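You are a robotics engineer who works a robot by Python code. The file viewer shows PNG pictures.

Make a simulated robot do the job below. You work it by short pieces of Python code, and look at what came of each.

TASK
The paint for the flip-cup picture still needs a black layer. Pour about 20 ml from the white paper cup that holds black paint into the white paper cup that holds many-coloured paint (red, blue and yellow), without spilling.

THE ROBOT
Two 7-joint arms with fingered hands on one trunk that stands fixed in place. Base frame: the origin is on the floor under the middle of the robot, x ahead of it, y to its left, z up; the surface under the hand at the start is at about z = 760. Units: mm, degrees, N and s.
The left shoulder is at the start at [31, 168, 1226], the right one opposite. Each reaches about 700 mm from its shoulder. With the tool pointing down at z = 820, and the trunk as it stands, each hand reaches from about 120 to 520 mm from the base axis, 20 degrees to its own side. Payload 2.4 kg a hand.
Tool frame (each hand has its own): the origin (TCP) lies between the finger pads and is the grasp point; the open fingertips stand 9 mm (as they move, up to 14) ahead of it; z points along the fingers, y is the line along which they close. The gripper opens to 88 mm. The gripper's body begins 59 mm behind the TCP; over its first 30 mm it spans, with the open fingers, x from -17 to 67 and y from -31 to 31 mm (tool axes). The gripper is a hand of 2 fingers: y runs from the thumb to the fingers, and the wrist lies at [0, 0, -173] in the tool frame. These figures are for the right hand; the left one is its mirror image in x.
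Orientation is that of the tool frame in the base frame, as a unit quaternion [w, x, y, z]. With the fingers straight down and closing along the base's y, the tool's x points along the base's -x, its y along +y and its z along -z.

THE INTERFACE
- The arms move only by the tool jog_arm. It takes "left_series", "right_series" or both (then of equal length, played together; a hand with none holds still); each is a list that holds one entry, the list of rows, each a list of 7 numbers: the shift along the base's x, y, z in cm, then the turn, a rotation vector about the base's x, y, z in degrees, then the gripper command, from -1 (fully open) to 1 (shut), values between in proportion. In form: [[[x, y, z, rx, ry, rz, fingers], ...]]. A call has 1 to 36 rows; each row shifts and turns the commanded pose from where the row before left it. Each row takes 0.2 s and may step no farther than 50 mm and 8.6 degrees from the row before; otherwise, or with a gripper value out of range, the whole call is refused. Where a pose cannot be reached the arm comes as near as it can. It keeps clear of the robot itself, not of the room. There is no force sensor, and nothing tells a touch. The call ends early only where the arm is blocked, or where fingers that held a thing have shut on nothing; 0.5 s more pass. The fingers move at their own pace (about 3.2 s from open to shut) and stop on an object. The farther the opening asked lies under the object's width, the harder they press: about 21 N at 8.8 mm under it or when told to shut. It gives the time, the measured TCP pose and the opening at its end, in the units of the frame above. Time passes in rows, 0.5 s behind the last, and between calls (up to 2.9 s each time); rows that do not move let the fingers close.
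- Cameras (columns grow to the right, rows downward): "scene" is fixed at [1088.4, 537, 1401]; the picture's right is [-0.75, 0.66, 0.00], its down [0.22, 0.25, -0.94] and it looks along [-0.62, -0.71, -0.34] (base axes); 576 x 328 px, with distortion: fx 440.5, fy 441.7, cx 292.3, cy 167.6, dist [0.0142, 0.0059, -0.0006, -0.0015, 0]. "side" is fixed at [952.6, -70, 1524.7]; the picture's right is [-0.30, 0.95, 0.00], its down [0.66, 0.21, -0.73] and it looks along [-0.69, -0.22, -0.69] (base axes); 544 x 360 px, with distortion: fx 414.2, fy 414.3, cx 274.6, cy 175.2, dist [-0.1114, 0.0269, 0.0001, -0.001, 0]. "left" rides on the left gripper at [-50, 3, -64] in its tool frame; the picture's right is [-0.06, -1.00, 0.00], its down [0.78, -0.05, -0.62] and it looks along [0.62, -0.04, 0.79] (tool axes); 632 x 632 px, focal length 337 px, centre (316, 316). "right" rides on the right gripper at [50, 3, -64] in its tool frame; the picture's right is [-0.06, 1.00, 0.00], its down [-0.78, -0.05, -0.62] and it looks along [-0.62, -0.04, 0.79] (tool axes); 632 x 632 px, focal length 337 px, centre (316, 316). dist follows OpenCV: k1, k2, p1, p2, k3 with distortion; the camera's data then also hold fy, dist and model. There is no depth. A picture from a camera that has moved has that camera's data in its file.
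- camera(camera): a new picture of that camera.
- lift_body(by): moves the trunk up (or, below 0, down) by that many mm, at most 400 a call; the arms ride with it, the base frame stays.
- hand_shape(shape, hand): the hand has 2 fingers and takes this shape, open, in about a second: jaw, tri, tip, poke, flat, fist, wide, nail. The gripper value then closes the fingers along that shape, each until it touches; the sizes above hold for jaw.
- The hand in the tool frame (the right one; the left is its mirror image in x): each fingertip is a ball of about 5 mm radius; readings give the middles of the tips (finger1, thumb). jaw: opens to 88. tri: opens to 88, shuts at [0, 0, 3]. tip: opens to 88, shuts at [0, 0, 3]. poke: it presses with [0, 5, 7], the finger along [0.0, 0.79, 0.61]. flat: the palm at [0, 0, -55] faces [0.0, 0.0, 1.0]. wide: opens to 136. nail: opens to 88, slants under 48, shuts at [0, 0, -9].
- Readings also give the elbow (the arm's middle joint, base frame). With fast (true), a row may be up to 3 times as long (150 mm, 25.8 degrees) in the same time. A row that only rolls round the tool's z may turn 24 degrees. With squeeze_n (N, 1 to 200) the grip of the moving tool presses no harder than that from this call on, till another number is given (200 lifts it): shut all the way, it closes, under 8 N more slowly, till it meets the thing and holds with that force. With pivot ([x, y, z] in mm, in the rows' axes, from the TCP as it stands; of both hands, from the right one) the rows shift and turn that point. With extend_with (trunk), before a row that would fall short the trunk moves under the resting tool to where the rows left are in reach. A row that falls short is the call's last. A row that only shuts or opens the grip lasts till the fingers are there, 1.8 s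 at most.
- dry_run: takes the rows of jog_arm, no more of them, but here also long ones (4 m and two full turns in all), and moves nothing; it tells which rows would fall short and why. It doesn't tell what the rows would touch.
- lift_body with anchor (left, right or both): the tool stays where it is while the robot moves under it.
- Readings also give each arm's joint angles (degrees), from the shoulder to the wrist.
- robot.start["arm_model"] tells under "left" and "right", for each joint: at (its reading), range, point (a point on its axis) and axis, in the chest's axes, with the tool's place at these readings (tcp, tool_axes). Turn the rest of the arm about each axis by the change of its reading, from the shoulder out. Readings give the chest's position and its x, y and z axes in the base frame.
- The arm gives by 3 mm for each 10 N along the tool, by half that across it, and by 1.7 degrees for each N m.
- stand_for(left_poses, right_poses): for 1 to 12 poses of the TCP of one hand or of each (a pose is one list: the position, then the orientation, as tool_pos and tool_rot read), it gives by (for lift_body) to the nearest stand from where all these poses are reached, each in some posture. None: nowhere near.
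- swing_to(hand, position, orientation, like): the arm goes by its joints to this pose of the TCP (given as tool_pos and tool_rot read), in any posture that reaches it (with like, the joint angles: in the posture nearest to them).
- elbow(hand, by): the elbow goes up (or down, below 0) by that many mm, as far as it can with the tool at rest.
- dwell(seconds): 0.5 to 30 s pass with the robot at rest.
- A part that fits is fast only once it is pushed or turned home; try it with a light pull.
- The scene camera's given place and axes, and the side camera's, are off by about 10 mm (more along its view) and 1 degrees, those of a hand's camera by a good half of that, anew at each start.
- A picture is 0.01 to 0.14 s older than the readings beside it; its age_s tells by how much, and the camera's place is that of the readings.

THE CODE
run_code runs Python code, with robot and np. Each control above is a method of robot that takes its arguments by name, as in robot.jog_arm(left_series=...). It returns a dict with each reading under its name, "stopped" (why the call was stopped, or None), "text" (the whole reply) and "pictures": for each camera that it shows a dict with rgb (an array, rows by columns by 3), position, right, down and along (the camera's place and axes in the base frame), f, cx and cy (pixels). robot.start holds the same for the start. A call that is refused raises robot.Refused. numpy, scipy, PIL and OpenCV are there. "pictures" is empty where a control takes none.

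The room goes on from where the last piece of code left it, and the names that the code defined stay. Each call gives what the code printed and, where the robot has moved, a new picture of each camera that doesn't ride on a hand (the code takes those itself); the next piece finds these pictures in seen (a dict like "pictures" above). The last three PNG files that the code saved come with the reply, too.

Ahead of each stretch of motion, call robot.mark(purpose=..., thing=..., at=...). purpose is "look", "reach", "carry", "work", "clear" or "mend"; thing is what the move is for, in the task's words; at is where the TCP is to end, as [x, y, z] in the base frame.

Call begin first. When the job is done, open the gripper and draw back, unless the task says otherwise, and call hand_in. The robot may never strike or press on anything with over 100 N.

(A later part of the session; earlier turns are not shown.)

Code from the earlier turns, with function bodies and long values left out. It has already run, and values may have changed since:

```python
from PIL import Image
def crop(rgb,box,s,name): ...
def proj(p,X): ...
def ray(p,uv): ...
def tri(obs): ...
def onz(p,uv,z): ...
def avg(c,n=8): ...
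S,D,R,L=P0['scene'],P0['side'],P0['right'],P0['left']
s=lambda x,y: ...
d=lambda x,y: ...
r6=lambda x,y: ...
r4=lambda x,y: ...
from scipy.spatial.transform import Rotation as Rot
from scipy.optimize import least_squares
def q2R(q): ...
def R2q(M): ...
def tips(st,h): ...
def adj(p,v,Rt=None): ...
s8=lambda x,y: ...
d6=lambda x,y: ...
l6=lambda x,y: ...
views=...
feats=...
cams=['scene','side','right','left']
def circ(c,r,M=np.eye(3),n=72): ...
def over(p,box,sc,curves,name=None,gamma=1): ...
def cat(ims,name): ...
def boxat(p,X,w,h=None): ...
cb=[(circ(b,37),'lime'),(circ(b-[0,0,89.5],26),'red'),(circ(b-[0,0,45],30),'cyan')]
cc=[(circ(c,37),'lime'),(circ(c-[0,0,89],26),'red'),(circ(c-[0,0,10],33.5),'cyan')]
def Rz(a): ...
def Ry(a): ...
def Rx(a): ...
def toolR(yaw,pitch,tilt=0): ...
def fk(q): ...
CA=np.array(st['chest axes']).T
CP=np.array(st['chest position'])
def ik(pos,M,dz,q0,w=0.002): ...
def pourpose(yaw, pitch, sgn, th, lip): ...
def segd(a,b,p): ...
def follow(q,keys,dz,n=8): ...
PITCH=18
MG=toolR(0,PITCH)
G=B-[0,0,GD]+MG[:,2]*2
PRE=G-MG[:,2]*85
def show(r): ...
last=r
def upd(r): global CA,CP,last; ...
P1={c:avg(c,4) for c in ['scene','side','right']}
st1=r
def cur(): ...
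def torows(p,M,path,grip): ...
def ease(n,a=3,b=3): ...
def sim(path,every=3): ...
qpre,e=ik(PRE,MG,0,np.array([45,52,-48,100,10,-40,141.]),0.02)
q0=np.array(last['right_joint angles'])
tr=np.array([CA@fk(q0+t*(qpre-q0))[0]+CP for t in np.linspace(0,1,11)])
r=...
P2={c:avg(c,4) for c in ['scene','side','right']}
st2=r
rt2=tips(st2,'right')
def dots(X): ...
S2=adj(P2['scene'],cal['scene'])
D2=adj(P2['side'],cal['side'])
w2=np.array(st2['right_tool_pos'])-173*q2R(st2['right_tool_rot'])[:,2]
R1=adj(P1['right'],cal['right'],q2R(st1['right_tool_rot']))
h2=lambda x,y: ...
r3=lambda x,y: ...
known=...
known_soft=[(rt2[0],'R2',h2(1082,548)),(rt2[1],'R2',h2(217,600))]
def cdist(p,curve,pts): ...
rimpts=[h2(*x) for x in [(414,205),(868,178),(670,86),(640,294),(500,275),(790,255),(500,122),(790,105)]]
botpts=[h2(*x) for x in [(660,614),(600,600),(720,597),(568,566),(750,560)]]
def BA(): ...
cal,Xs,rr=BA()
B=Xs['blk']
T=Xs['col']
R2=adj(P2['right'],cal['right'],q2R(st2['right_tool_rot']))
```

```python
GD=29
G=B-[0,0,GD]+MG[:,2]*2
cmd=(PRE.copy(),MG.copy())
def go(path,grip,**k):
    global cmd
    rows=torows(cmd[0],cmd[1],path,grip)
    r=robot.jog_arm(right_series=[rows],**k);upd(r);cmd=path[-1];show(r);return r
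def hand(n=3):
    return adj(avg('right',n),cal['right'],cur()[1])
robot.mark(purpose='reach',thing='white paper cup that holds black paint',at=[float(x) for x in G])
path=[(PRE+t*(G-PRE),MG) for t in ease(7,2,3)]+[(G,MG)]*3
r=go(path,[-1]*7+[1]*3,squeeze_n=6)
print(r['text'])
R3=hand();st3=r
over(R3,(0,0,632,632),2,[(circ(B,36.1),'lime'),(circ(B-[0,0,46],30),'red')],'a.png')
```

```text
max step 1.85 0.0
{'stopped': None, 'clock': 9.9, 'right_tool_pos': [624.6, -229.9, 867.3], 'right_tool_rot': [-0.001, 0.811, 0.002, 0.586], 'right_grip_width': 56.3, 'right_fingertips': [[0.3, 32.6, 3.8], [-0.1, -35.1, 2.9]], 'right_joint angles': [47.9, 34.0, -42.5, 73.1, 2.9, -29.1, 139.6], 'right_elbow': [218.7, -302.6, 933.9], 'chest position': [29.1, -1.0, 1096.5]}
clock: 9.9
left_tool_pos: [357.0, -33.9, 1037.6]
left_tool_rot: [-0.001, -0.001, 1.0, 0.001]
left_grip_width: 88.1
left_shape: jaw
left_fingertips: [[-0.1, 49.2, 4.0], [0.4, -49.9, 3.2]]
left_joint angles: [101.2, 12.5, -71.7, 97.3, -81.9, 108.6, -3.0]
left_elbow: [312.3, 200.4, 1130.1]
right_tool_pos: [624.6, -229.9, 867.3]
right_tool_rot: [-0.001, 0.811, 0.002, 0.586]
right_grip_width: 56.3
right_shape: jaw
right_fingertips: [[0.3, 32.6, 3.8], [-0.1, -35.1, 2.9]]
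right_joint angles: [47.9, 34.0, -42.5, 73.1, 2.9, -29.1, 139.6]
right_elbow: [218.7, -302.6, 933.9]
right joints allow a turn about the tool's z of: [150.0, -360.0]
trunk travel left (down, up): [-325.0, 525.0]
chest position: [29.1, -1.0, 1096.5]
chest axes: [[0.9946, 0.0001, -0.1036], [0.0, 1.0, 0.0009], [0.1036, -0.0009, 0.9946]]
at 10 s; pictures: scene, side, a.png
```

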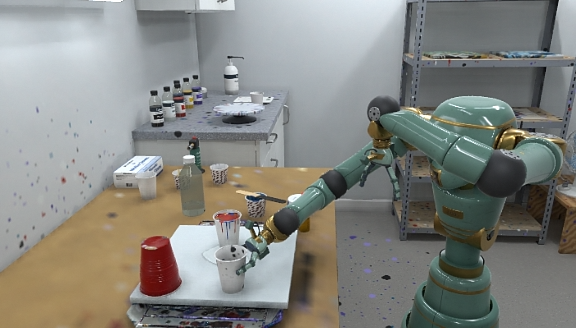

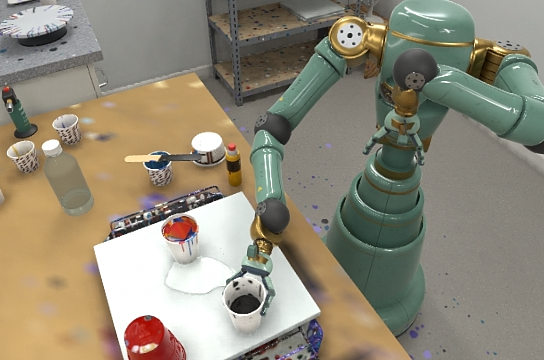

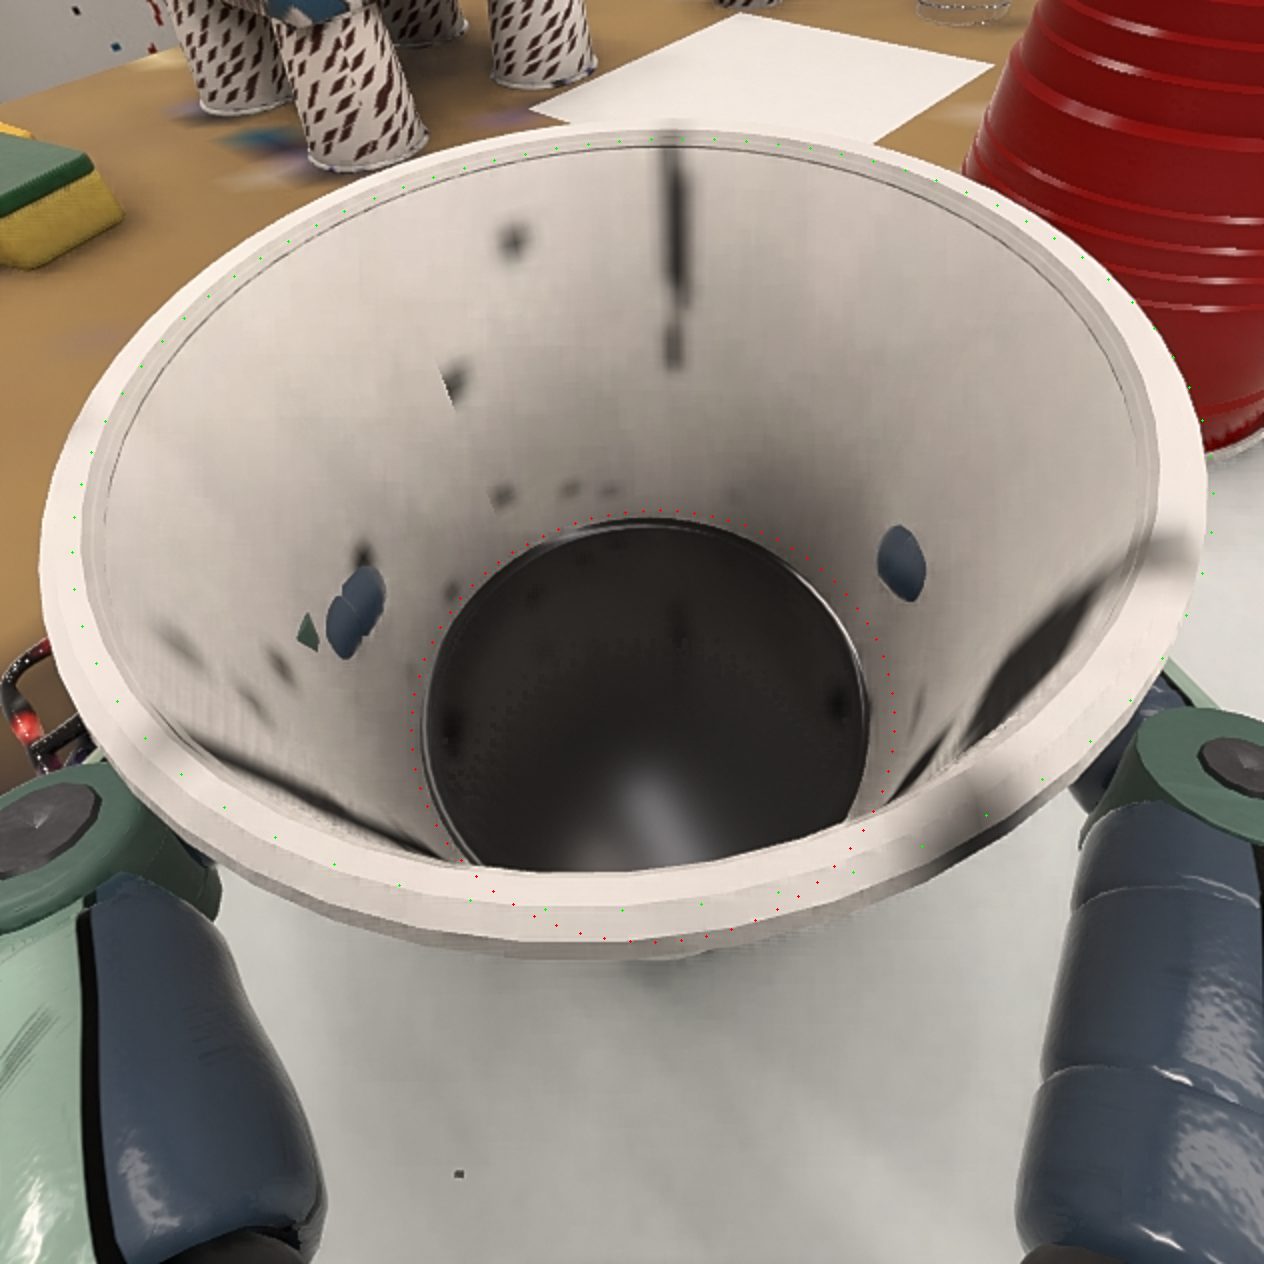

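```python
from scipy.ndimage import map_coordinates,gaussian_filter1d
def gray(p): return p['rgb'].astype(float).mean(2)
# wall silhouette in R2
def snap(g,pts,nrm,w,mode):
    o=[];t=np.arange(-w,w+.01,.25)
    for q,n in zip(pts,nrm):
        xy=q+t[:,None]*n;v=map_coordinates(g,[xy[:,1]-.5,xy[:,0]-.5],order=1,mode='nearest')
        dv=gaussian_filter1d(v,2,order=1)
        sc={'abs':abs(dv),'up':dv,'down':-dv,'line':gaussian_filter1d(v,3,order=2)}[mode]
        sc[:3]=0;sc[-3:]=0
        o.append(xy[np.argmax(sc)])
    return np.array(o)
c4=lambda x,y:np.array([180+x/4,20+y/4])
for a_,b_ in [(c4(180,485),c4(385,985)),(c4(948,440),c4(795,985))]:
    pts=[a_+t*(b_-a_) for t in np.linspace(0,1,7)]
    pts=snap(gray(R2),pts,[np.array([1,0])]*7,3,'abs')
    for uv in pts:
        dd=ray(R2,uv);t=(B-R2['position'])[:2]@dd[:2]/(dd[:2]@dd[:2]);X=R2['position']+t*dd
        print(round(B[2]-X[2],1),round(np.linalg.norm((X-B)[:2]),2),end=' | ')
    print()
line0=[h2(*x) for x in [(106,500),(125,425),(170,350),(240,283),(330,225),(430,181),(540,154),(630,146),(740,148),(850,165),(950,203),(1030,255),(1090,322),(1124,390)]]
paint0=[h2(*x) for x in [(440,810),(423,735),(432,655),(470,592),(530,545),(600,521),(680,519),(760,545),(820,590),(858,650),(870,720),(860,795)]]
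def nr(pts): c=np.array([320,300.]);return [(q-c)/np.linalg.norm(q-c) for q in pts]
line3=snap(gray(R3),line0,nr(line0),3,'line')
paint3=snap(gray(R3),paint0,[(q-[323,362])/np.linalg.norm(q-[323,362]) for q in paint0],3,'up')
for ri in [34,34.5]:
  for free in [0,1]:
    def f(x):
        M=Rot.from_rotvec(np.radians([x[3],x[4],0])).as_matrix()
        return np.r_[cdist(R3,circ(x[:3],ri,M,240),line3),cdist(R3,circ(x[:3]-M[:,2]*x[5],x[6],n=240),paint3),x[3:5]*(0.1 if free else 100)]
    so=least_squares(f,np.r_[B,0,0,46,29]);print(ri,so.x.round(2),so.fun.round(1))
```

```text
11.1 34.08 | 19.2 33.08 | 27.8 33.08 | 38.1 31.9 | 49.7 30.65 | 63.6 28.4 | 78.8 27.54 | 
11.7 34.38 | 20.2 32.55 | 29.6 31.49 | 40.3 30.39 | 52.3 29.77 | 66.4 28.82 | 83.1 27.2 | 
34 [ 624.65 -228.75  896.13   -0.     -0.     48.4    29.03] [ 2.3 -0.7  1.7 -1.7 -1.3 -0.6  0.   0.2 -0.4  2.2  1.3  0.9 -2.7 -1.
 -0.8 -2.6 -1.1 -0.1  0.6  1.1  0.7  0.1  0.6 -1.7  0.6  2.9 -0.2 -0. ]
34 [ 6.2446e+02 -2.2809e+02  8.9613e+02 -9.6000e-01 -1.8000e-01  4.8310e+01
  2.8990e+01] [ 0.3 -1.   2.5 -0.4 -0.1  0.1  0.1 -0.2 -1.3  1.   0.1  0.3 -2.2  0.9
 -0.2 -2.  -0.6  0.2  0.8  1.1  0.6 -0.2  0.3 -2.1  0.1  2.4 -0.1 -0. ]
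34.5 [ 625.29 -228.7   895.7    -0.     -0.     49.11   29.45] [ 2.3 -0.7  1.7 -1.7 -1.3 -0.6  0.   0.2 -0.4  2.2  1.3  0.9 -2.7 -1.
 -0.8 -2.6 -1.1 -0.1  0.6  1.1  0.7  0.1  0.6 -1.7  0.6  2.9 -0.2 -0. ]
34.5 [ 6.2510e+02 -2.2803e+02  8.9570e+02 -9.6000e-01 -1.8000e-01  4.9030e+01
  2.9410e+01] [ 0.3 -1.   2.5 -0.4 -0.1  0.1  0.1 -0.2 -1.3  1.   0.1  0.3 -2.2  0.9
 -0.2 -2.  -0.6  0.2  0.8  1.1  0.6 -0.2  0.3 -2.1  0.1  2.4 -0.1 -0. ]
at 10 s; pictures: none, as the robot has not moved
```

```python
RI=34.0
def curve_pts(p,curve,keep=None):
    uv=proj(p,curve);tg=np.gradient(uv,axis=0);n=np.stack([tg[:,1],-tg[:,0]],1);n/=np.linalg.norm(n,axis=1)[:,None]
    c=uv.mean(0);n*=np.sign(((uv-c)*n).sum(1))[:,None]
    return uv,n
x=np.array([624.5,-228.3,896.1,-.7,-.1,48.3,29.0])
ang=np.linspace(0,360,121);an=(ang+180)%360-180
for it in range(3):
    M=Rot.from_rotvec(np.radians([x[3],x[4],0])).as_matrix()
    uv,n=curve_pts(R3,circ(x[:3],RI,M,120));k=abs(an)<80;line3=snap(gray(R3),uv[k],n[k],4,'line')
    uv,n=curve_pts(R3,circ(x[:3]-M[:,2]*x[5],x[6],n=120));k=abs(an)<112;paint3=snap(gray(R3),uv[k],n[k],4,'up')
    def f(x):
        M=Rot.from_rotvec(np.radians([x[3],x[4],0])).as_matrix()
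        return np.r_[cdist(R3,circ(x[:3],RI,M,240),line3),cdist(R3,circ(x[:3]-M[:,2]*x[5],x[6],n=240),paint3),x[3:5]*0.1]
    so=least_squares(f,x,loss='soft_l1',f_scale=.5);x=so.x;print(x.round(2),np.median(abs(so.fun)).round(2))
x3=x.copy();M=Rot.from_rotvec(np.radians([x[3],x[4],0])).as_matrix()
over(R3,(190,240,460,450),5,[(circ(x[:3]-M[:,2]*x[5],x[6]),'red')],'a.png',gamma=.6)
over(R3,(0,40,330,330),4,[(circ(x[:3],RI,M),'red'),(circ(x[:3]+M[:,2]*1.2,36,M),'lime')],'b.png')
K=(RI-x[6])/x[5];print('slope',K)
# volume model: cup frame origin at inner line, z up
def vol(th,hl,depth=85):
    # hl: free-surface height (vertical) relative to cup origin ; tilt th toward +y
    z=np.linspace(-depth,2.4,800);r=RI+K*z;s_,c_=np.sin(np.radians(th)),np.cos(np.radians(th))
    y0=np.clip((z*c_-hl)/max(s_,1e-6)/r,-1,1)
    return np.trapezoid(r*r*(np.arccos(y0)-y0*np.sqrt(1-y0*y0)),z)/1000
def lipz(th): return 2.2*np.cos(np.radians(th))-34.3*np.sin(np.radians(th))
for dep in [82,87]:
    print(dep,'V0',vol(0.5,-x[5],dep).round(1),vol(0.5,-x[5]-1,dep).round(1),[(th,round(float(vol(th,lipz(th),dep)),1)) for th in range(52,72,2)])
```

```text
[ 6.2339e+02 -2.2903e+02  8.9568e+02  2.7000e-01 -1.5600e+00  4.6860e+01
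  2.8160e+01] 0.2
[ 6.2312e+02 -2.2866e+02  8.9572e+02 -4.0000e-02 -1.6500e+00  4.6010e+01
  2.7600e+01] 0.2
[ 6.2270e+02 -2.2869e+02  8.9574e+02 -3.0000e-02 -1.8900e+00  4.5600e+01
  2.7440e+01] 0.21
slope 0.14385573822393835
82 V0 70.7 68.4 [(52, 88.6), (54, 81.5), (56, 74.0), (58, 66.1), (60, 58.3), (62, 50.6), (64, 43.3), (66, 36.3), (68, 29.7), (70, 23.5)]
87 V0 78.2 75.9 [(52, 96.1), (54, 89.0), (56, 81.5), (58, 73.5), (60, 65.1), (62, 56.8), (64, 48.7), (66, 41.0), (68, 33.6), (70, 26.7)]
at 10 s; pictures: a.png, b.png
```

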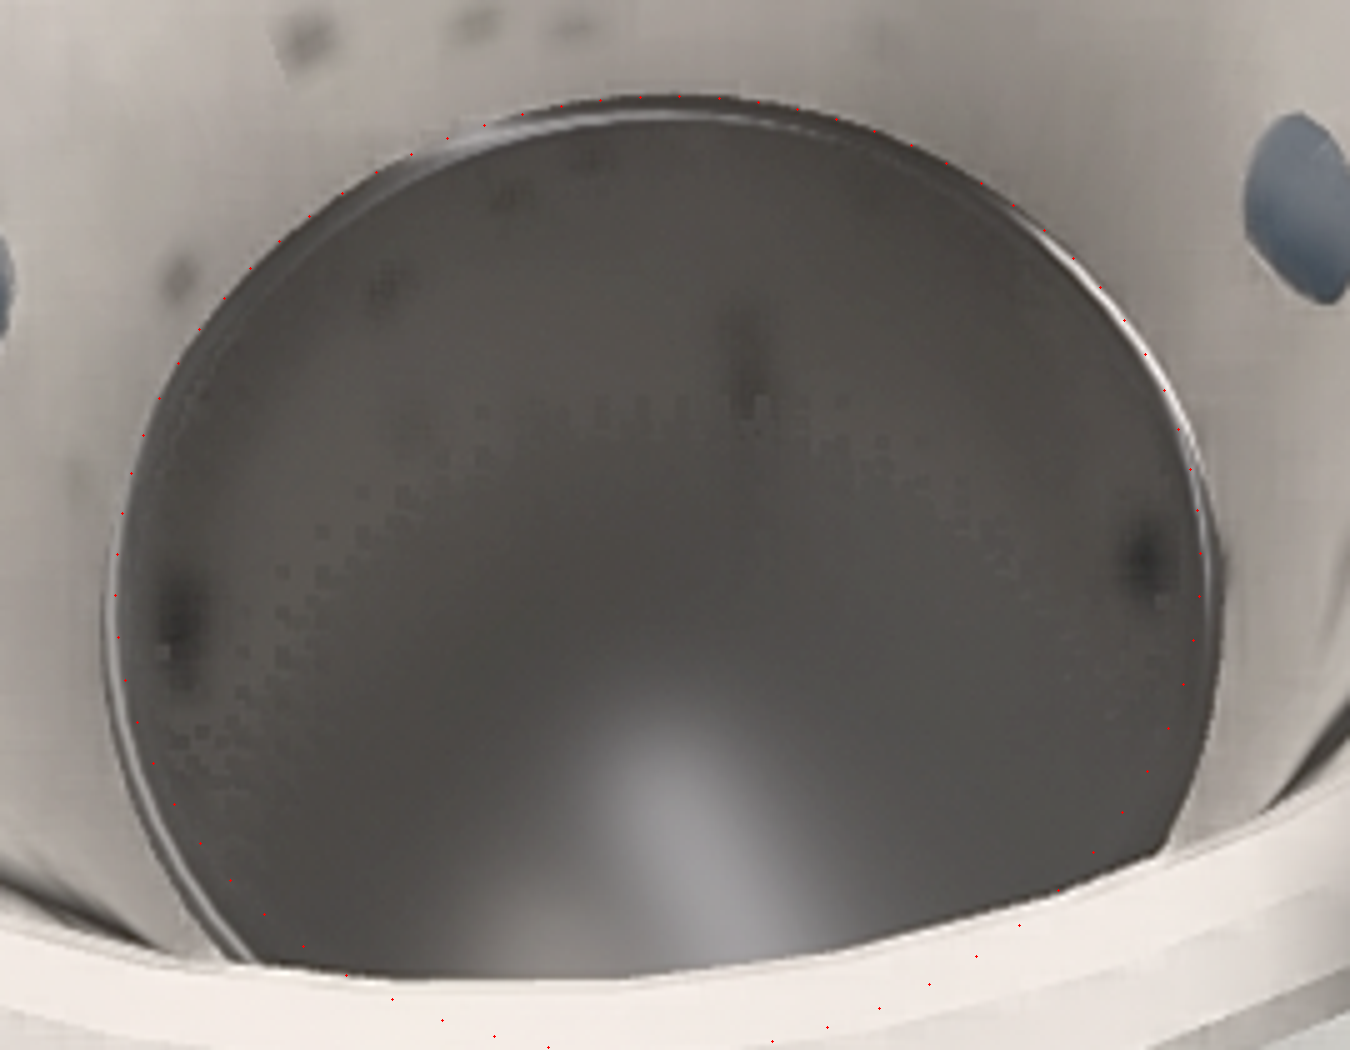

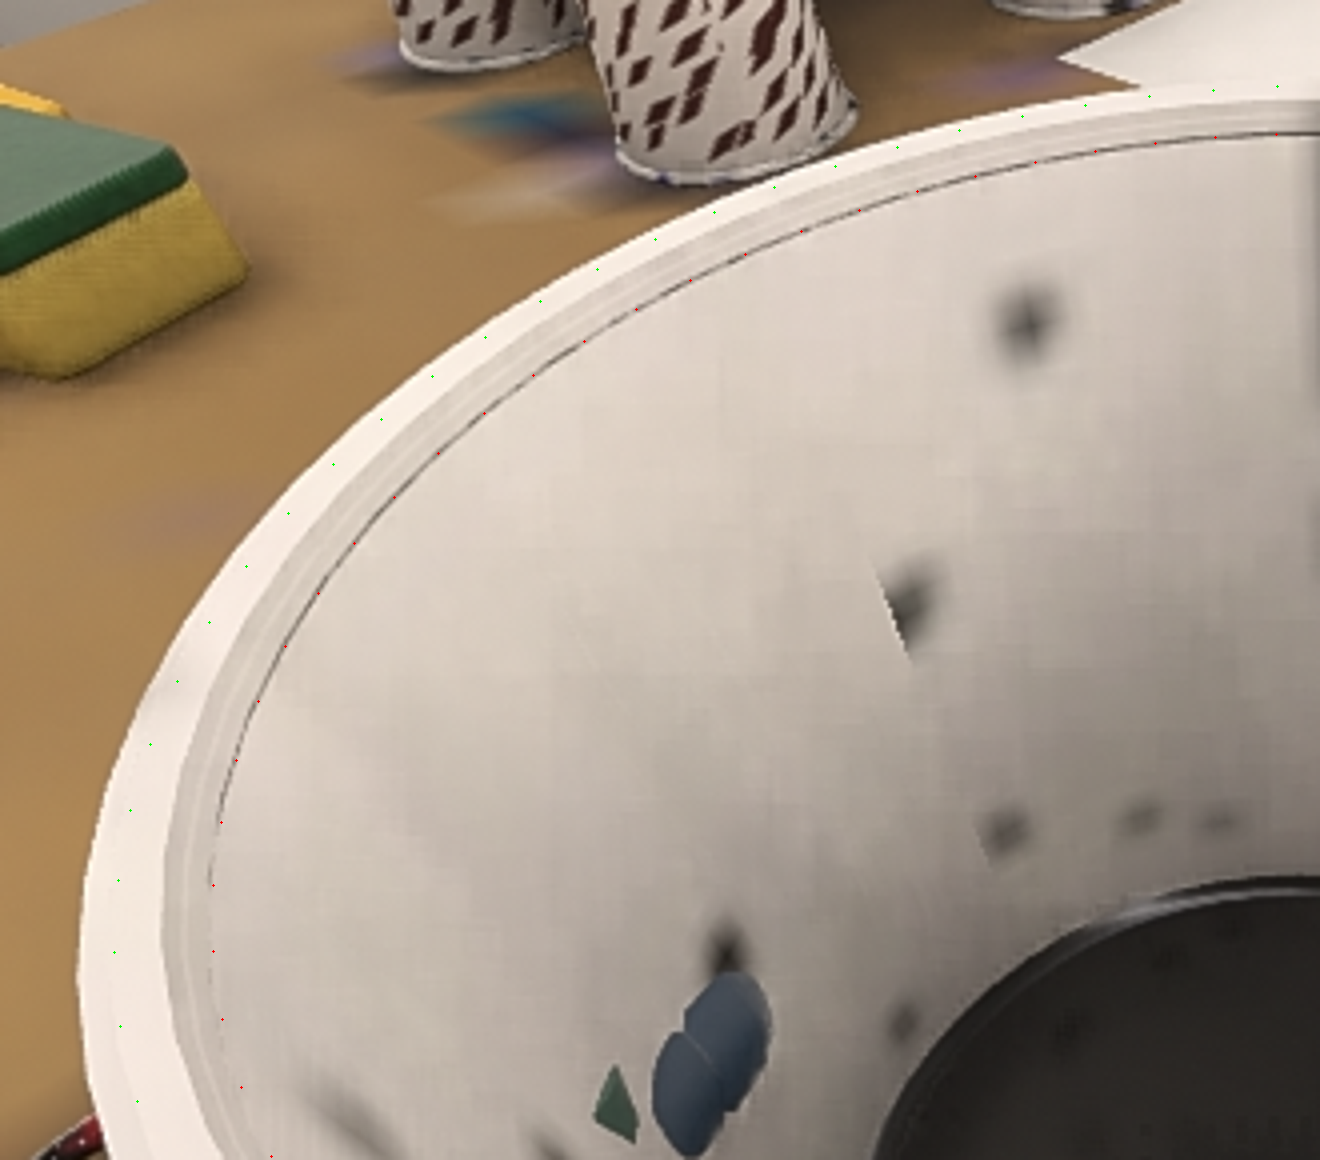

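```python
def outer_edge(g,pts,nrm,w=10,fr=.68):
    o=[];t=np.arange(w,-w-.01,-.25)
    for q,n in zip(pts,nrm):
        xy=q+t[:,None]*n;v=map_coordinates(g,[xy[:,1]-.5,xy[:,0]-.5],order=1,mode='nearest')
        i=np.nonzero(v<fr*v[:8].mean())[0]
        if len(i) and v[0]>70:o.append(xy[i[0]])
    return np.array(o)
uv,n=curve_pts(R3,circ([624.5,-228.9,847.8],29,n=120));k=abs(an)<108
paint3=outer_edge(gray(R3),uv[k],n[k],7,.62)
sil0=[h2(*x) for x in [(40,560),(58,455),(120,350),(200,270),(280,214),(450,147),(1000,196),(1090,258),(1150,325),(1192,403),(1207,520),(1170,655),(900,153),(60,668)]]
sil3=snap(gray(R3),sil0,nr(sil0),4,'down')
in0=[h2(*x) for x in [(500,869),(560,873),(620,872),(680,866),(740,855),(800,838)]]
sil3=np.r_[sil3,snap(gray(R3),in0,[np.array([0,1])]*6,4,'up')]
def raydist(p,curve,pts):
    o=[];Q=curve-p['position']
    for uv in pts:
        dd=ray(p,uv);o.append(np.sqrt(((Q**2).sum(1)-(Q@dd)**2).min()))
    return np.array(o)
def f(x):
    M=Rot.from_rotvec(np.radians([x[3],x[4],0])).as_matrix()
    return np.r_[cdist(R3,circ(x[:3],x[7],M,240),line3),cdist(R3,circ(x[:3]-M[:,2]*x[5],x[6],n=240),paint3),6*(raydist(R3,circ(x[:3]+M[:,2]*x[8],36.0,M,1500),sil3)-x[9]),x[3:5]*0.5]
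so=least_squares(f,[623.5,-228.7,896,0,0,47,28.5,34.3,.8,1.4],loss='soft_l1',f_scale=.5);x3=x=so.x;print(x.round(2),np.median(abs(so.fun)).round(2),so.fun[-22:].round(1))
M=Rot.from_rotvec(np.radians([x[3],x[4],0])).as_matrix()
RI=x[7];K=(RI-x[6])/x[5];print('slope',K)
Dc=adj(D,cal['side'])
cat([over(R3,(190,240,460,450),4,[(circ(x[:3]-M[:,2]*x[5],x[6]),'red')],gamma=.6),over(Dc,boxat(Dc,B-[0,0,30],56,70),12,[(circ(B,36),'lime'),(circ(B-[0,0,x[5]+x[8]],x[6]),'red')])],'a.png')
over(R2,(180,20,460,330),4,[(np.array([B+[-7,sg*0.98*(RI+.4-K*z),-z-.8] for z in np.linspace(0,88,30)]),'red') for sg in (-1,1)],'b.png')
for dep in [82,87]:
    print(dep,'V0',vol(0.5,-x[5],dep).round(1),vol(0.5,-x[5]-1,dep).round(1),[(th,round(float(vol(th,lipz(th),dep)),1)) for th in range(52,72,2)])
```

```text
[ 6.2307e+02 -2.2855e+02  8.9585e+02 -1.7000e-01 -1.5700e+00  4.5880e+01
  2.7390e+01  3.3830e+01 -1.0000e-01  1.5100e+00] 0.21 [ 0.3  0.3 -0.1 -0.  -0.2  0.4 -0.1 -0.1  0.  -0.  -0.1 -0.4 -0.2  0.4
  0.3  0.2 -0.2 -0.2  0.1 -0.2 -0.1 -0.8]
slope 0.1402901202888177
82 V0 70.4 68.0 [(52, 88.7), (54, 81.5), (56, 74.0), (58, 66.1), (60, 58.3), (62, 50.6), (64, 43.3), (66, 36.3), (68, 29.7), (70, 23.5)]
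87 V0 77.9 75.6 [(52, 96.2), (54, 89.1), (56, 81.6), (58, 73.6), (60, 65.2), (62, 56.9), (64, 48.8), (66, 41.0), (68, 33.6), (70, 26.7)]
at 10 s; pictures: a.png, b.png
```

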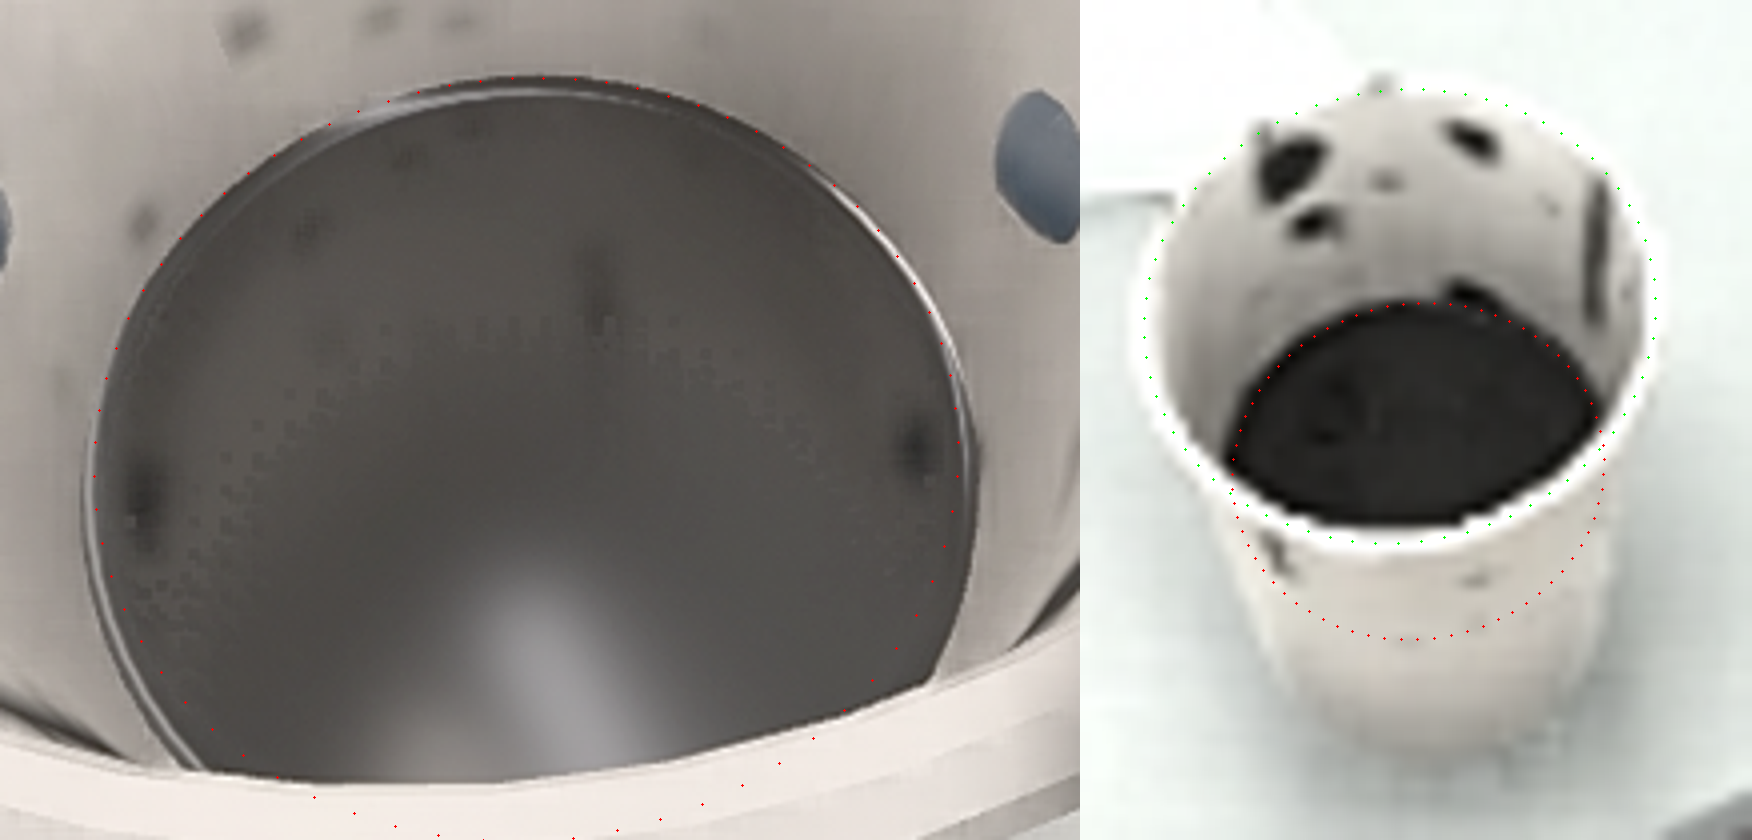

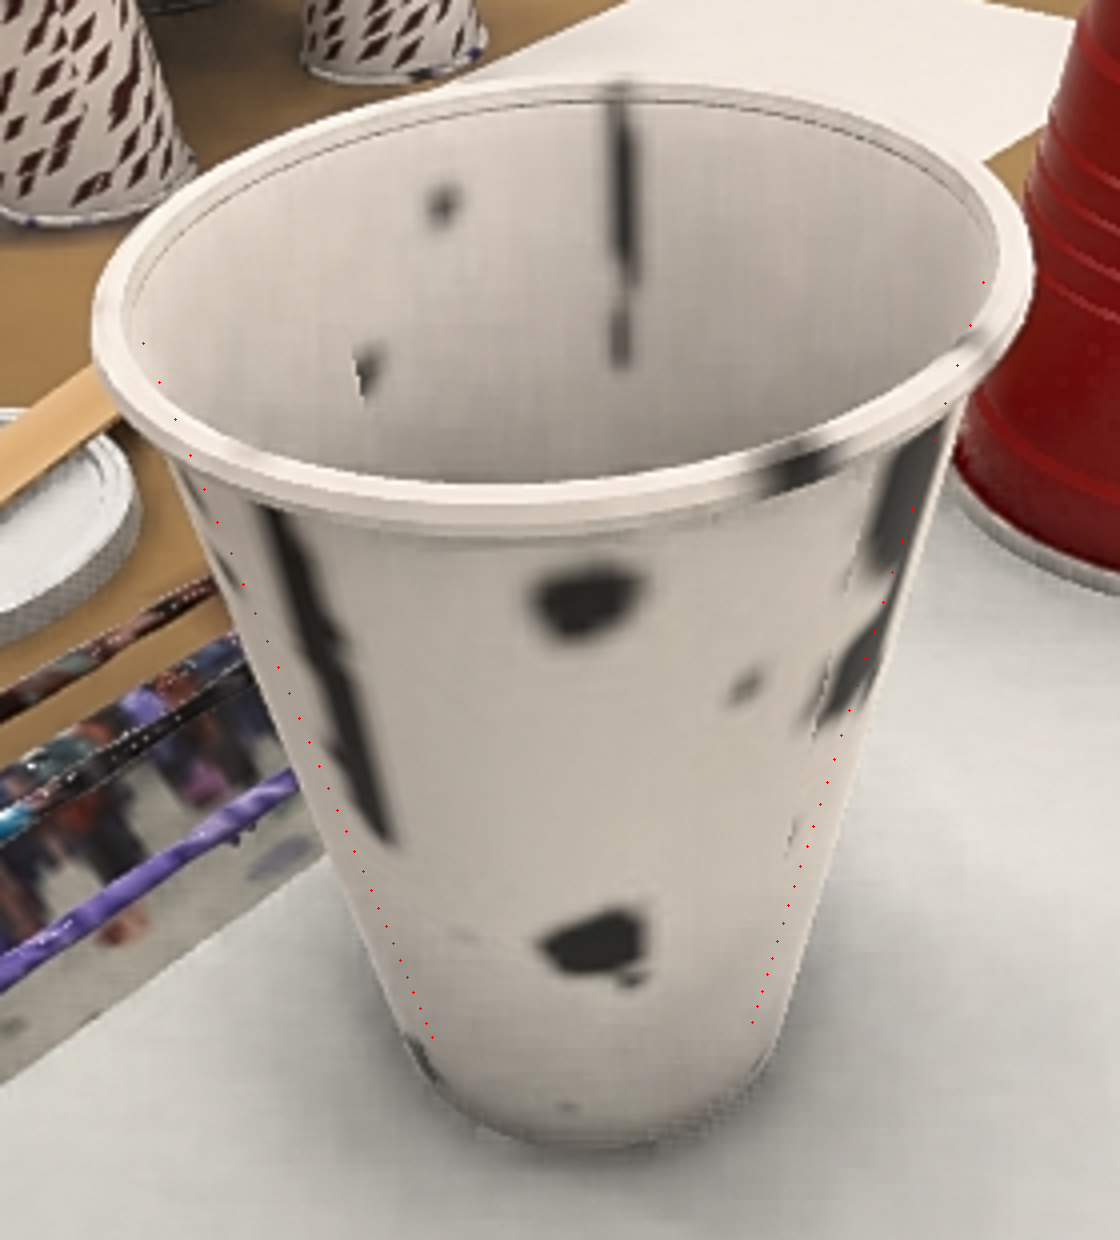

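```python
RI=34.0;K=0.098
from scipy.interpolate import PchipInterpolator as PC
robot.mark(purpose='carry',thing='white paper cup that holds black paint',at=[508,-452,950])
UP=G+[-25,-50,112]
sp=PC([0,.35,1],np.array([G,G+[-1,-2,43],UP]))
path=[(sp(t),toolR(-3*t*t,PITCH)) for t in ease(10,4,3)]
r=go(path,1)
R4=hand();st4=r
def fitcup(p,c0,M0):
    x=np.r_[c0,0,0]
    for w in (6,3):
        M=M0@Rot.from_rotvec(np.radians([x[3],x[4],0])).as_matrix()
        uv,n=curve_pts(p,circ(x[:3],33.83,M,120));k=(an>-80)&(an<KMAX);ln=snap(gray(p),uv[k],n[k],w,'line')
        def f(x):
            M=M0@Rot.from_rotvec(np.radians([x[3],x[4],0])).as_matrix()
            return np.r_[cdist(p,circ(x[:3],33.83,M,240),ln),x[3:5]*0.2]
        so=least_squares(f,x,loss='soft_l1',f_scale=.5);x=so.x
    return x[:3]-c0,x[3:],np.median(abs(so.fun))
KMAX=80
p3,M3=np.array(st3['right_tool_pos']),q2R(st3['right_tool_rot'])
cT=M3.T@(x3[:3]-p3);MT=M3.T@Rot.from_rotvec(np.radians([x3[3],x3[4],0])).as_matrix()
p_,M_=cur();print(fitcup(R4,p_+M_@cT,M_@MT))
Image.fromarray(np.hstack([R3['rgb'],R4['rgb']])).save('a.png')
```

```text
max step 2.15 0.64
{'stopped': None, 'clock': 12.3, 'right_tool_pos': [601.3, -279.9, 979.8], 'right_tool_rot': [0.013, 0.809, -0.021, 0.587], 'right_grip_width': 54.0, 'right_fingertips': [[0.6, 31.3, 4.0], [-0.1, -35.1, 2.9]], 'right_joint angles': [55.1, 49.1, -41.6, 90.6, 20.5, -43.6, 134.7], 'right_elbow': [202.4, -362.2, 985.6], 'chest position': [29.0, -1.4, 1096.2]}
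(array([10.47639835,  2.03089211, -0.25081883]), array([-2.52023739,  7.31154176]), np.float64(0.7863735583918181))
at 12 s; pictures: scene, side, a.png
```

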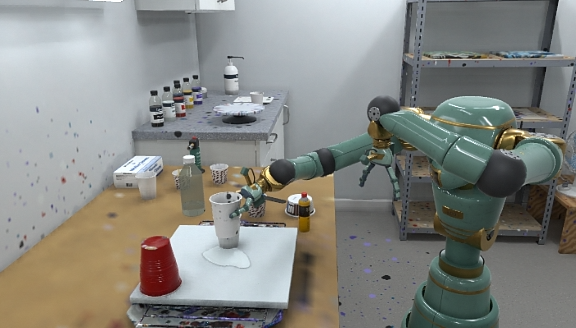

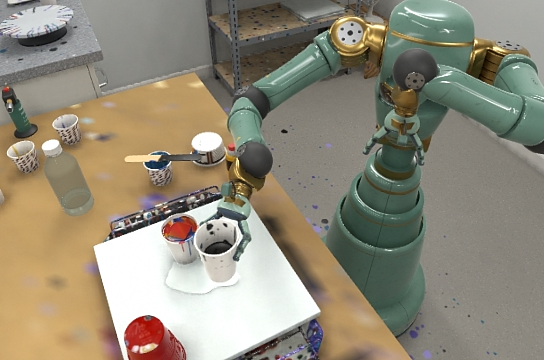

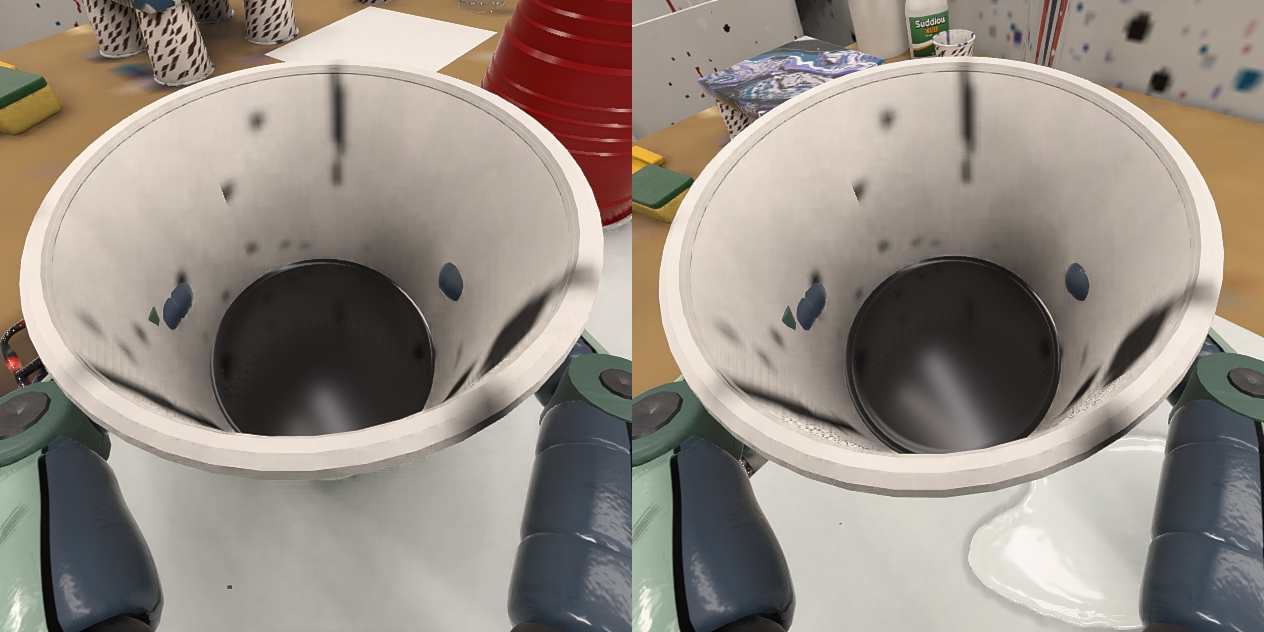

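```python
def fitpose(p,ln,sil,c0,M0):
    def f(x):
        M=M0@Rot.from_rotvec(np.radians([x[3],x[4],0])).as_matrix()
        o=[cdist(p,circ(x[:3],33.83,M,240),ln)]
        if len(sil):o.append(6*(raydist(p,circ(x[:3],36.0,M,1500),sil)-1.5))
        return np.r_[np.concatenate(o),x[3:5]*0.02]
    so=least_squares(f,np.r_[c0,0,0],loss='soft_l1',f_scale=.5);x=so.x
    return x[:3],M0@Rot.from_rotvec(np.radians([x[3],x[4],0])).as_matrix(),np.percentile(abs(so.fun),[50,90]).round(2)
mid=[np.array(x,float) for x in [(37,260),(580,240),(330,62),(300,476),(100,405),(500,410),(130,127),(500,117)]]
p_,M_=cur();c0=p_+M_@cT;M0=M_@MT
so=least_squares(lambda x:cdist(R4,circ(x[:3],36,M0@Rot.from_rotvec(np.radians([x[3],x[4],0])).as_matrix(),240),mid),np.r_[c0,0,0]);print(so.x[:3]-c0,so.x[3:],so.fun.round(1))
c4_,M4=so.x[:3],M0@Rot.from_rotvec(np.radians([*so.x[3:],0])).as_matrix()
def refine(p,c,M,kmax=80,ws=(4,3,2)):
    for w in ws:
        uv,n=curve_pts(p,circ(c,33.83,M,120));k=(an>-80)&(an<kmax);ln=snap(gray(p),uv[k],n[k],w,'line')
        uv,n=curve_pts(p,circ(c,36,M,120));cv=circ(c,36,M,1500);sil=[]
        for i in range(0,120,3):
            t=np.arange(1,30,.5);dd=raydist(p,cv,uv[i]+t[:,None]*n[i]);q=uv[i]+np.interp(1.5,dd,t)*n[i]
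            if 5<q[0]<627 and not(kmax<80 and kmax<an[i]<180-kmax): sil.append(snap(gray(p),[q],[n[i]],w,'abs')[0])
        c,M,e=fitpose(p,ln,sil,c,M)
    return c,M,e
c4_,M4,e=refine(R4,c4_,M4);print(c4_-c0,np.degrees(Rot.from_matrix(M0.T@M4).as_rotvec()),e,'axis',M4[:,2])
print('TCP in cup frame',M4.T@(p_-c4_),'before',MT.T@(-cT))
S4=adj(avg('scene',3),cal['scene']);D4=adj(avg('side',3),cal['side'])
cv=[(circ(c4_,36,M4),'lime'),(circ(c4_-88.5*M4[:,2],26,M4),'red')]
cat([over(R4,(0,0,632,632),1,cv)]+[over(p,boxat(p,c4_-[0,0,35],76,84),8,cv) for p in (S4,D4)],'a.png')
```

```text
[-1.90955673  0.63259757 -1.89106499] [ 1.35477869 -3.29589   ] [ 2.8 -0.3  2.5  0.7 -1.9  0.3 -3.4 -0.6]
[-1.83486208  1.12122989 -2.4152067 ] [ 0.27042685 -3.86163254 -0.03534704] [0.24 0.79] axis [-9.86928072e-02 -8.12068135e-04  9.95117616e-01]
TCP in cup frame [  0.94358518  -2.40729378 -26.34031137] before [  0.74725714  -1.26669754 -28.58438621]
at 12 s; pictures: a.png
```

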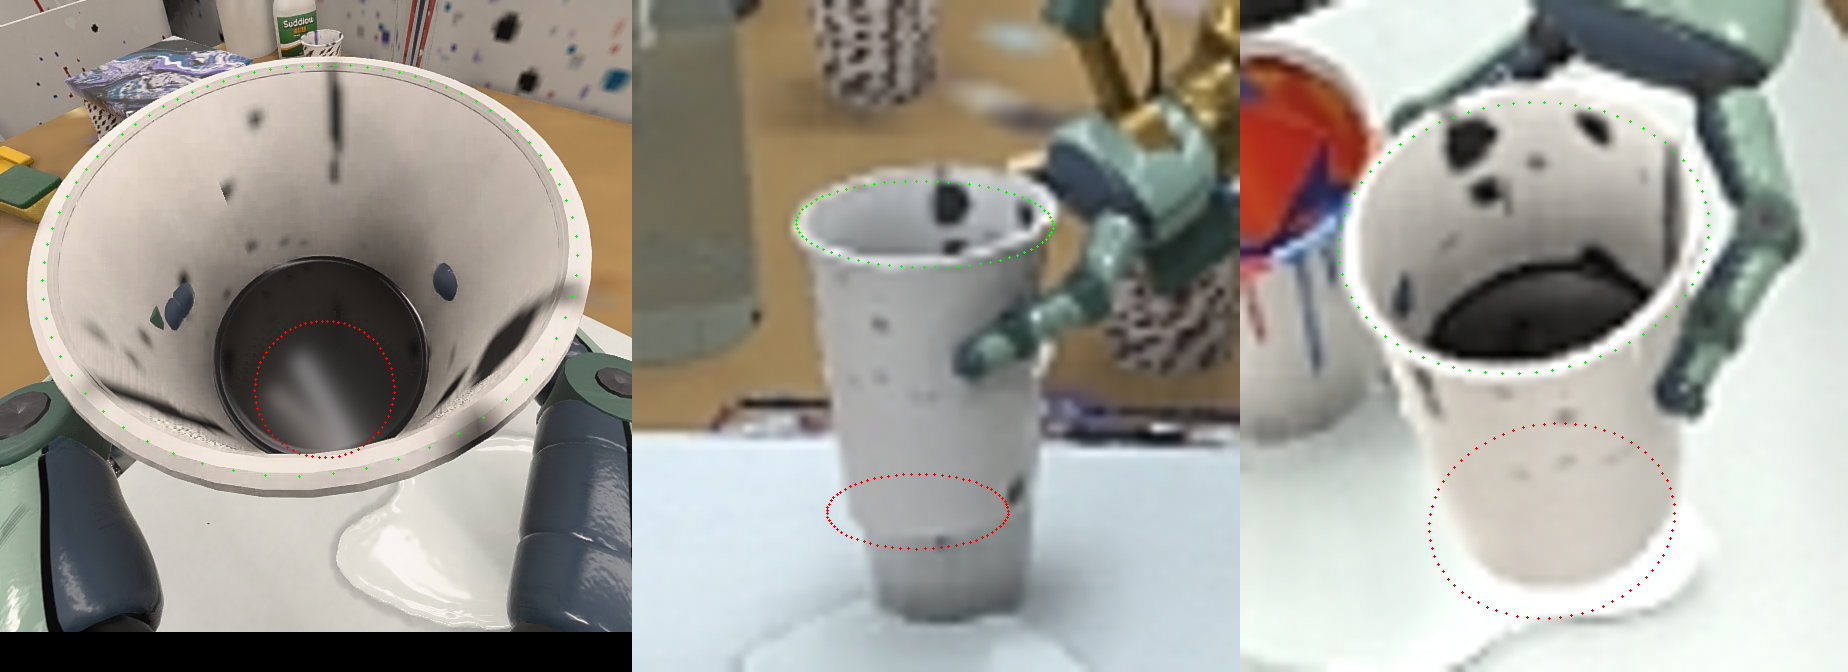

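```python
def ell(c,r,M,ex,ey,n=72): return circ(c,r,M@np.diag([1+ex,1+ey,1]),n)
def edges(p,c,M,ex,ey,w,kmax=80):
    uv,n=curve_pts(p,ell(c,33.83,M,ex,ey,120));k=(an>-85)&(an<kmax);ln=snap(gray(p),uv[k],n[k],w,'line')
    uv,n=curve_pts(p,ell(c,36,M,ex,ey,120));cv=ell(c,36,M,ex,ey,1500);sil=[]
    for i in range(0,120,3):
        t=np.arange(1,30,.5);dd=raydist(p,cv,uv[i]+t[:,None]*n[i]);q=uv[i]+np.interp(1.5,dd,t)*n[i]
        if 5<q[0]<627 and not(kmax<80 and kmax<an[i]<180-kmax): sil.append(snap(gray(p),[q],[n[i]],w,'abs')[0])
    return ln,sil
M3c=Rot.from_rotvec(np.radians([x3[3],x3[4],0])).as_matrix()
for nm,p,c,M,stt in [('R3',R3,x3[:3],M3c,st3),('R4',R4,c4_,M4,st4)]:
    ln,sil=edges(p,c,M,0,0,3)
    Mu=q2R(stt['right_tool_rot'])@MG.T
    for wt in (100,0.02):
        def f(x):
            M=Mu@Rot.from_rotvec(np.radians([x[3],x[4],0])).as_matrix()
            return np.r_[cdist(p,ell(x[:3],33.83,M,x[5],-x[5],240),ln),6*(raydist(p,ell(x[:3],36.0,M,x[5],-x[5],1500),sil)-1.5),x[3:5]*wt]
        so=least_squares(f,np.r_[c,0,0,0],loss='soft_l1',f_scale=.5)
        print(nm,wt,(so.x[:3]-stt['right_tool_pos']).round(2),so.x[3:].round(3),so.cost.round(1))
print('expected',B-p3)
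Mu=q2R(st4['right_tool_rot'])@MG.T;cu=p_+Mu@(B-p3)
cv=[(circ(cu,36,Mu),'lime'),(circ(cu-88.5*Mu[:,2],26,Mu),'red')]
R4b=hand()
cat([over(R4b,(0,0,632,632),1,cv)]+[over(p,boxat(p,cu-[0,0,35],76,84),8,cv) for p in (S4,D4)],'a.png')
rr_=robot.camera(camera='right');print({k:v for k,v in rr_.items() if k!='pictures'})
```

```text
R3 100 [-0.89  1.21 29.13] [0.    0.    0.021] 3.6
R3 0.02 [-0.72  1.14 29.32] [0.07  0.553 0.028] 3.4
R4 100 [-1.71  2.31 28.11] [ 0.002 -0.     0.061] 14.4
R4 0.02 [-2.2   2.03 27.52] [ 0.439 -1.601  0.043] 6.6
expected [-1.83653732  0.09338491 29.28717768]
{'stopped': None, 'text': 'taken', 'taken': ''}
at 12 s; pictures: a.png
```

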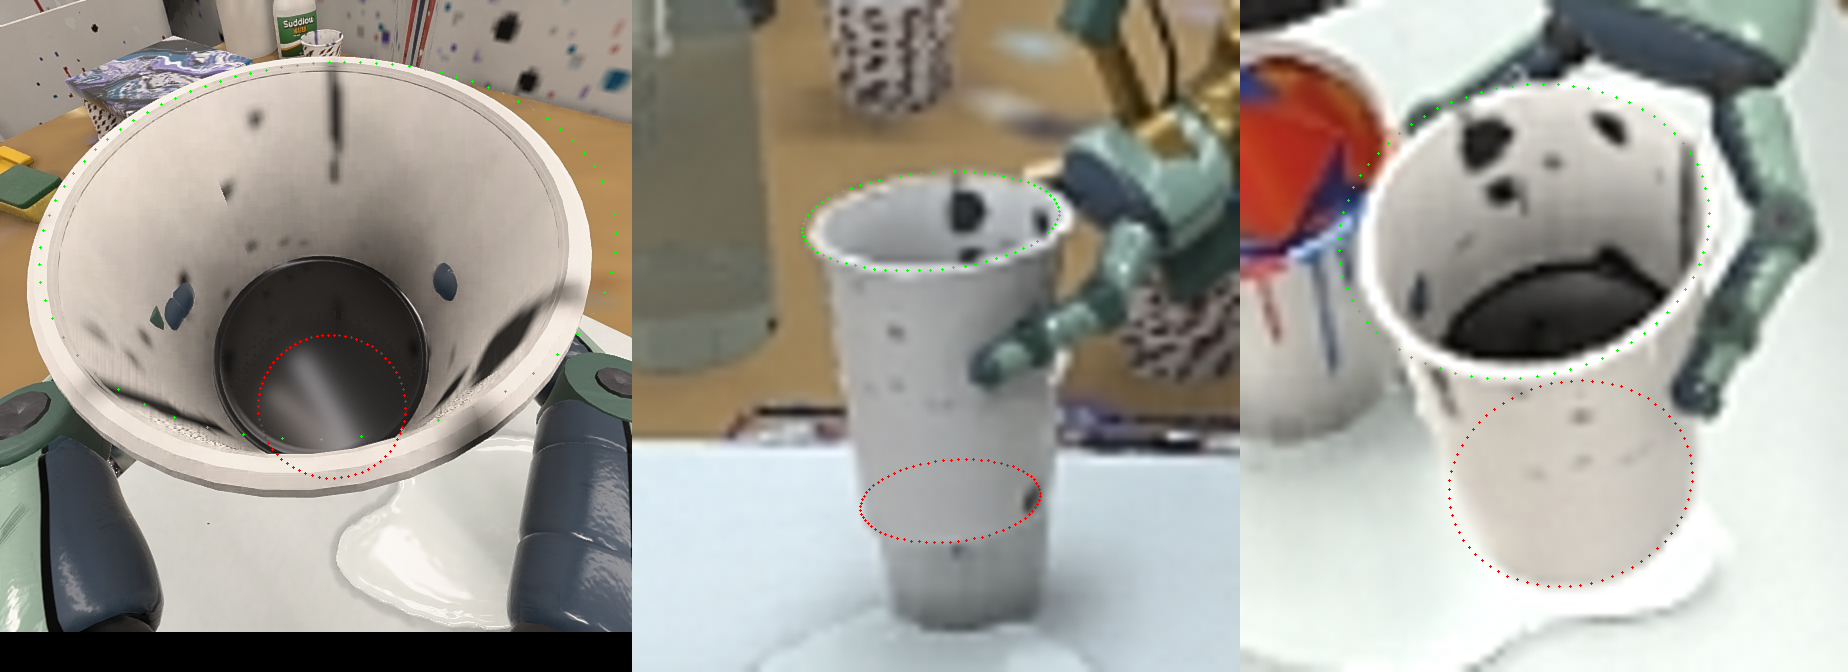

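```python
CO=np.array([-2,2,27.8]);LIP=CO+[0,35.3,1]
YAW=-15
def cupR(yaw,th): return Rz(yaw)@Rx(-th)
def pose_lip(th,lip,yaw=YAW):
    C=cupR(yaw,th);return lip-C@LIP,C@MG
u=Rz(YAW)@np.array([0,1,0.])
LIPW=T-10*u+[0,0,1.5+34]
# point cloud in upright frame about TCP
cloud=[circ(CO-[0,0,z],35-K*z,n=36) for z in np.linspace(0,89,12)]+[circ(CO,37.5,n=36)]
cloud=[(q,0) for q in np.concatenate(cloud)]
for sg in (-1,1):
    fp=np.array([[0,sg*20,-59],[0,sg*38,-29],[0,sg*38,-10],[0,sg*35,3]])
    for a_,b_ in zip(fp[:-1],fp[1:]):
        cloud+=[(MG@(a_+t*(b_-a_)),8) for t in np.linspace(0,1,5)]
    cloud+=[(MG@np.array([xx,sg*31,zz]),2) for xx in (-30,0,17) for zz in (-55,-73,-91)]
cloud+=[(MG@np.array([55,0,-68]),18),(MG@np.array([0,0,-173]),42),(MG@np.array([0,0,-135]),40)]
CL=np.array([q for q,_ in cloud]);CR=np.array([q for _,q in cloud])
def clear(p,M):
    X=p+CL@(M@MG.T).T;dr=np.maximum(np.linalg.norm(X[:,:2]-T[:2],axis=1)-38,0);dz=np.maximum(X[:,2]-T[2]-2,0)
    return (np.hypot(dr,dz)-CR).min()
for th in (45,48,55,60,65): print(th,pose_lip(th,LIPW)[0].round(1),clear(*pose_lip(th,LIPW)).round(1))
PE=pose_lip(48,LIPW+[0,0,4])[0]
sp=PC([0,.4,.75,1],np.array([np.r_[UP,-3,0],[552,-368,987,-10,8],[518,-436,978,-14,27],np.r_[PE,YAW,48]]))
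path=[(sp(t)[:3],cupR(*sp(t)[3:])@MG) for t in ease(24,3,12)]
print([round(clear(*q)) for q in path]);sim(path,4)
print(robot.dry_run(right_series=[torows(*cmd,path,1)])['text'])
```

```text
45 [ 509.4 -454.7  937.7] 6.1
48 [ 509.5 -454.3  940.2] 7.3
55 [ 509.9 -453.   945.8] 10.2
60 [ 510.2 -451.7  949.6] 12.0
65 [ 510.7 -450.   953.4] 14.0
[78, 70, 59, 46, 35, 29, 28, 27, 24, 22, 20, 17, 15, 13, 13, 17, 19, 20, 19, 18, 17, 14, 12, 11]
0 [ 598. -283.  980.] [ 55.  49. -42.  90.  20. -43. 135.] 0.0 [ 203. -361.  986.] 117
4 [ 573. -328.  985.] [ 51.  57. -39.  94.  20. -44. 136.] 0.0 [ 176. -385.  997.] 127
8 [ 546. -380.  987.] [ 47.  66. -38.  97.  19. -43. 137.] 0.0 [ 145. -407. 1014.] 140
12 [ 522. -429.  980.] [ 43.  73. -39.  97.  13. -42. 135.] 0.0 [ 121. -421. 1031.] 146
16 [ 513. -447.  966.] [ 41.  74. -41.  96.   4. -43. 132.] 0.0 [ 116. -422. 1031.] 134
20 [ 510. -453.  949.] [ 39.  73. -43.  95.  -4. -44. 130.] 0.0 [ 117. -420. 1024.] 118
23 [ 509. -454.  944.] [ 39.  72. -44.  94.  -7. -45. 130.] 0.0 [ 117. -419. 1021.] 113
max step 1.57 3.72
every row is in reach
right fingertips at the last pose, as now bent (base frame): [[508.0, -476.0, 966.0], [518.0, -433.0, 918.0]]
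at 12 s; pictures: scene, side
```

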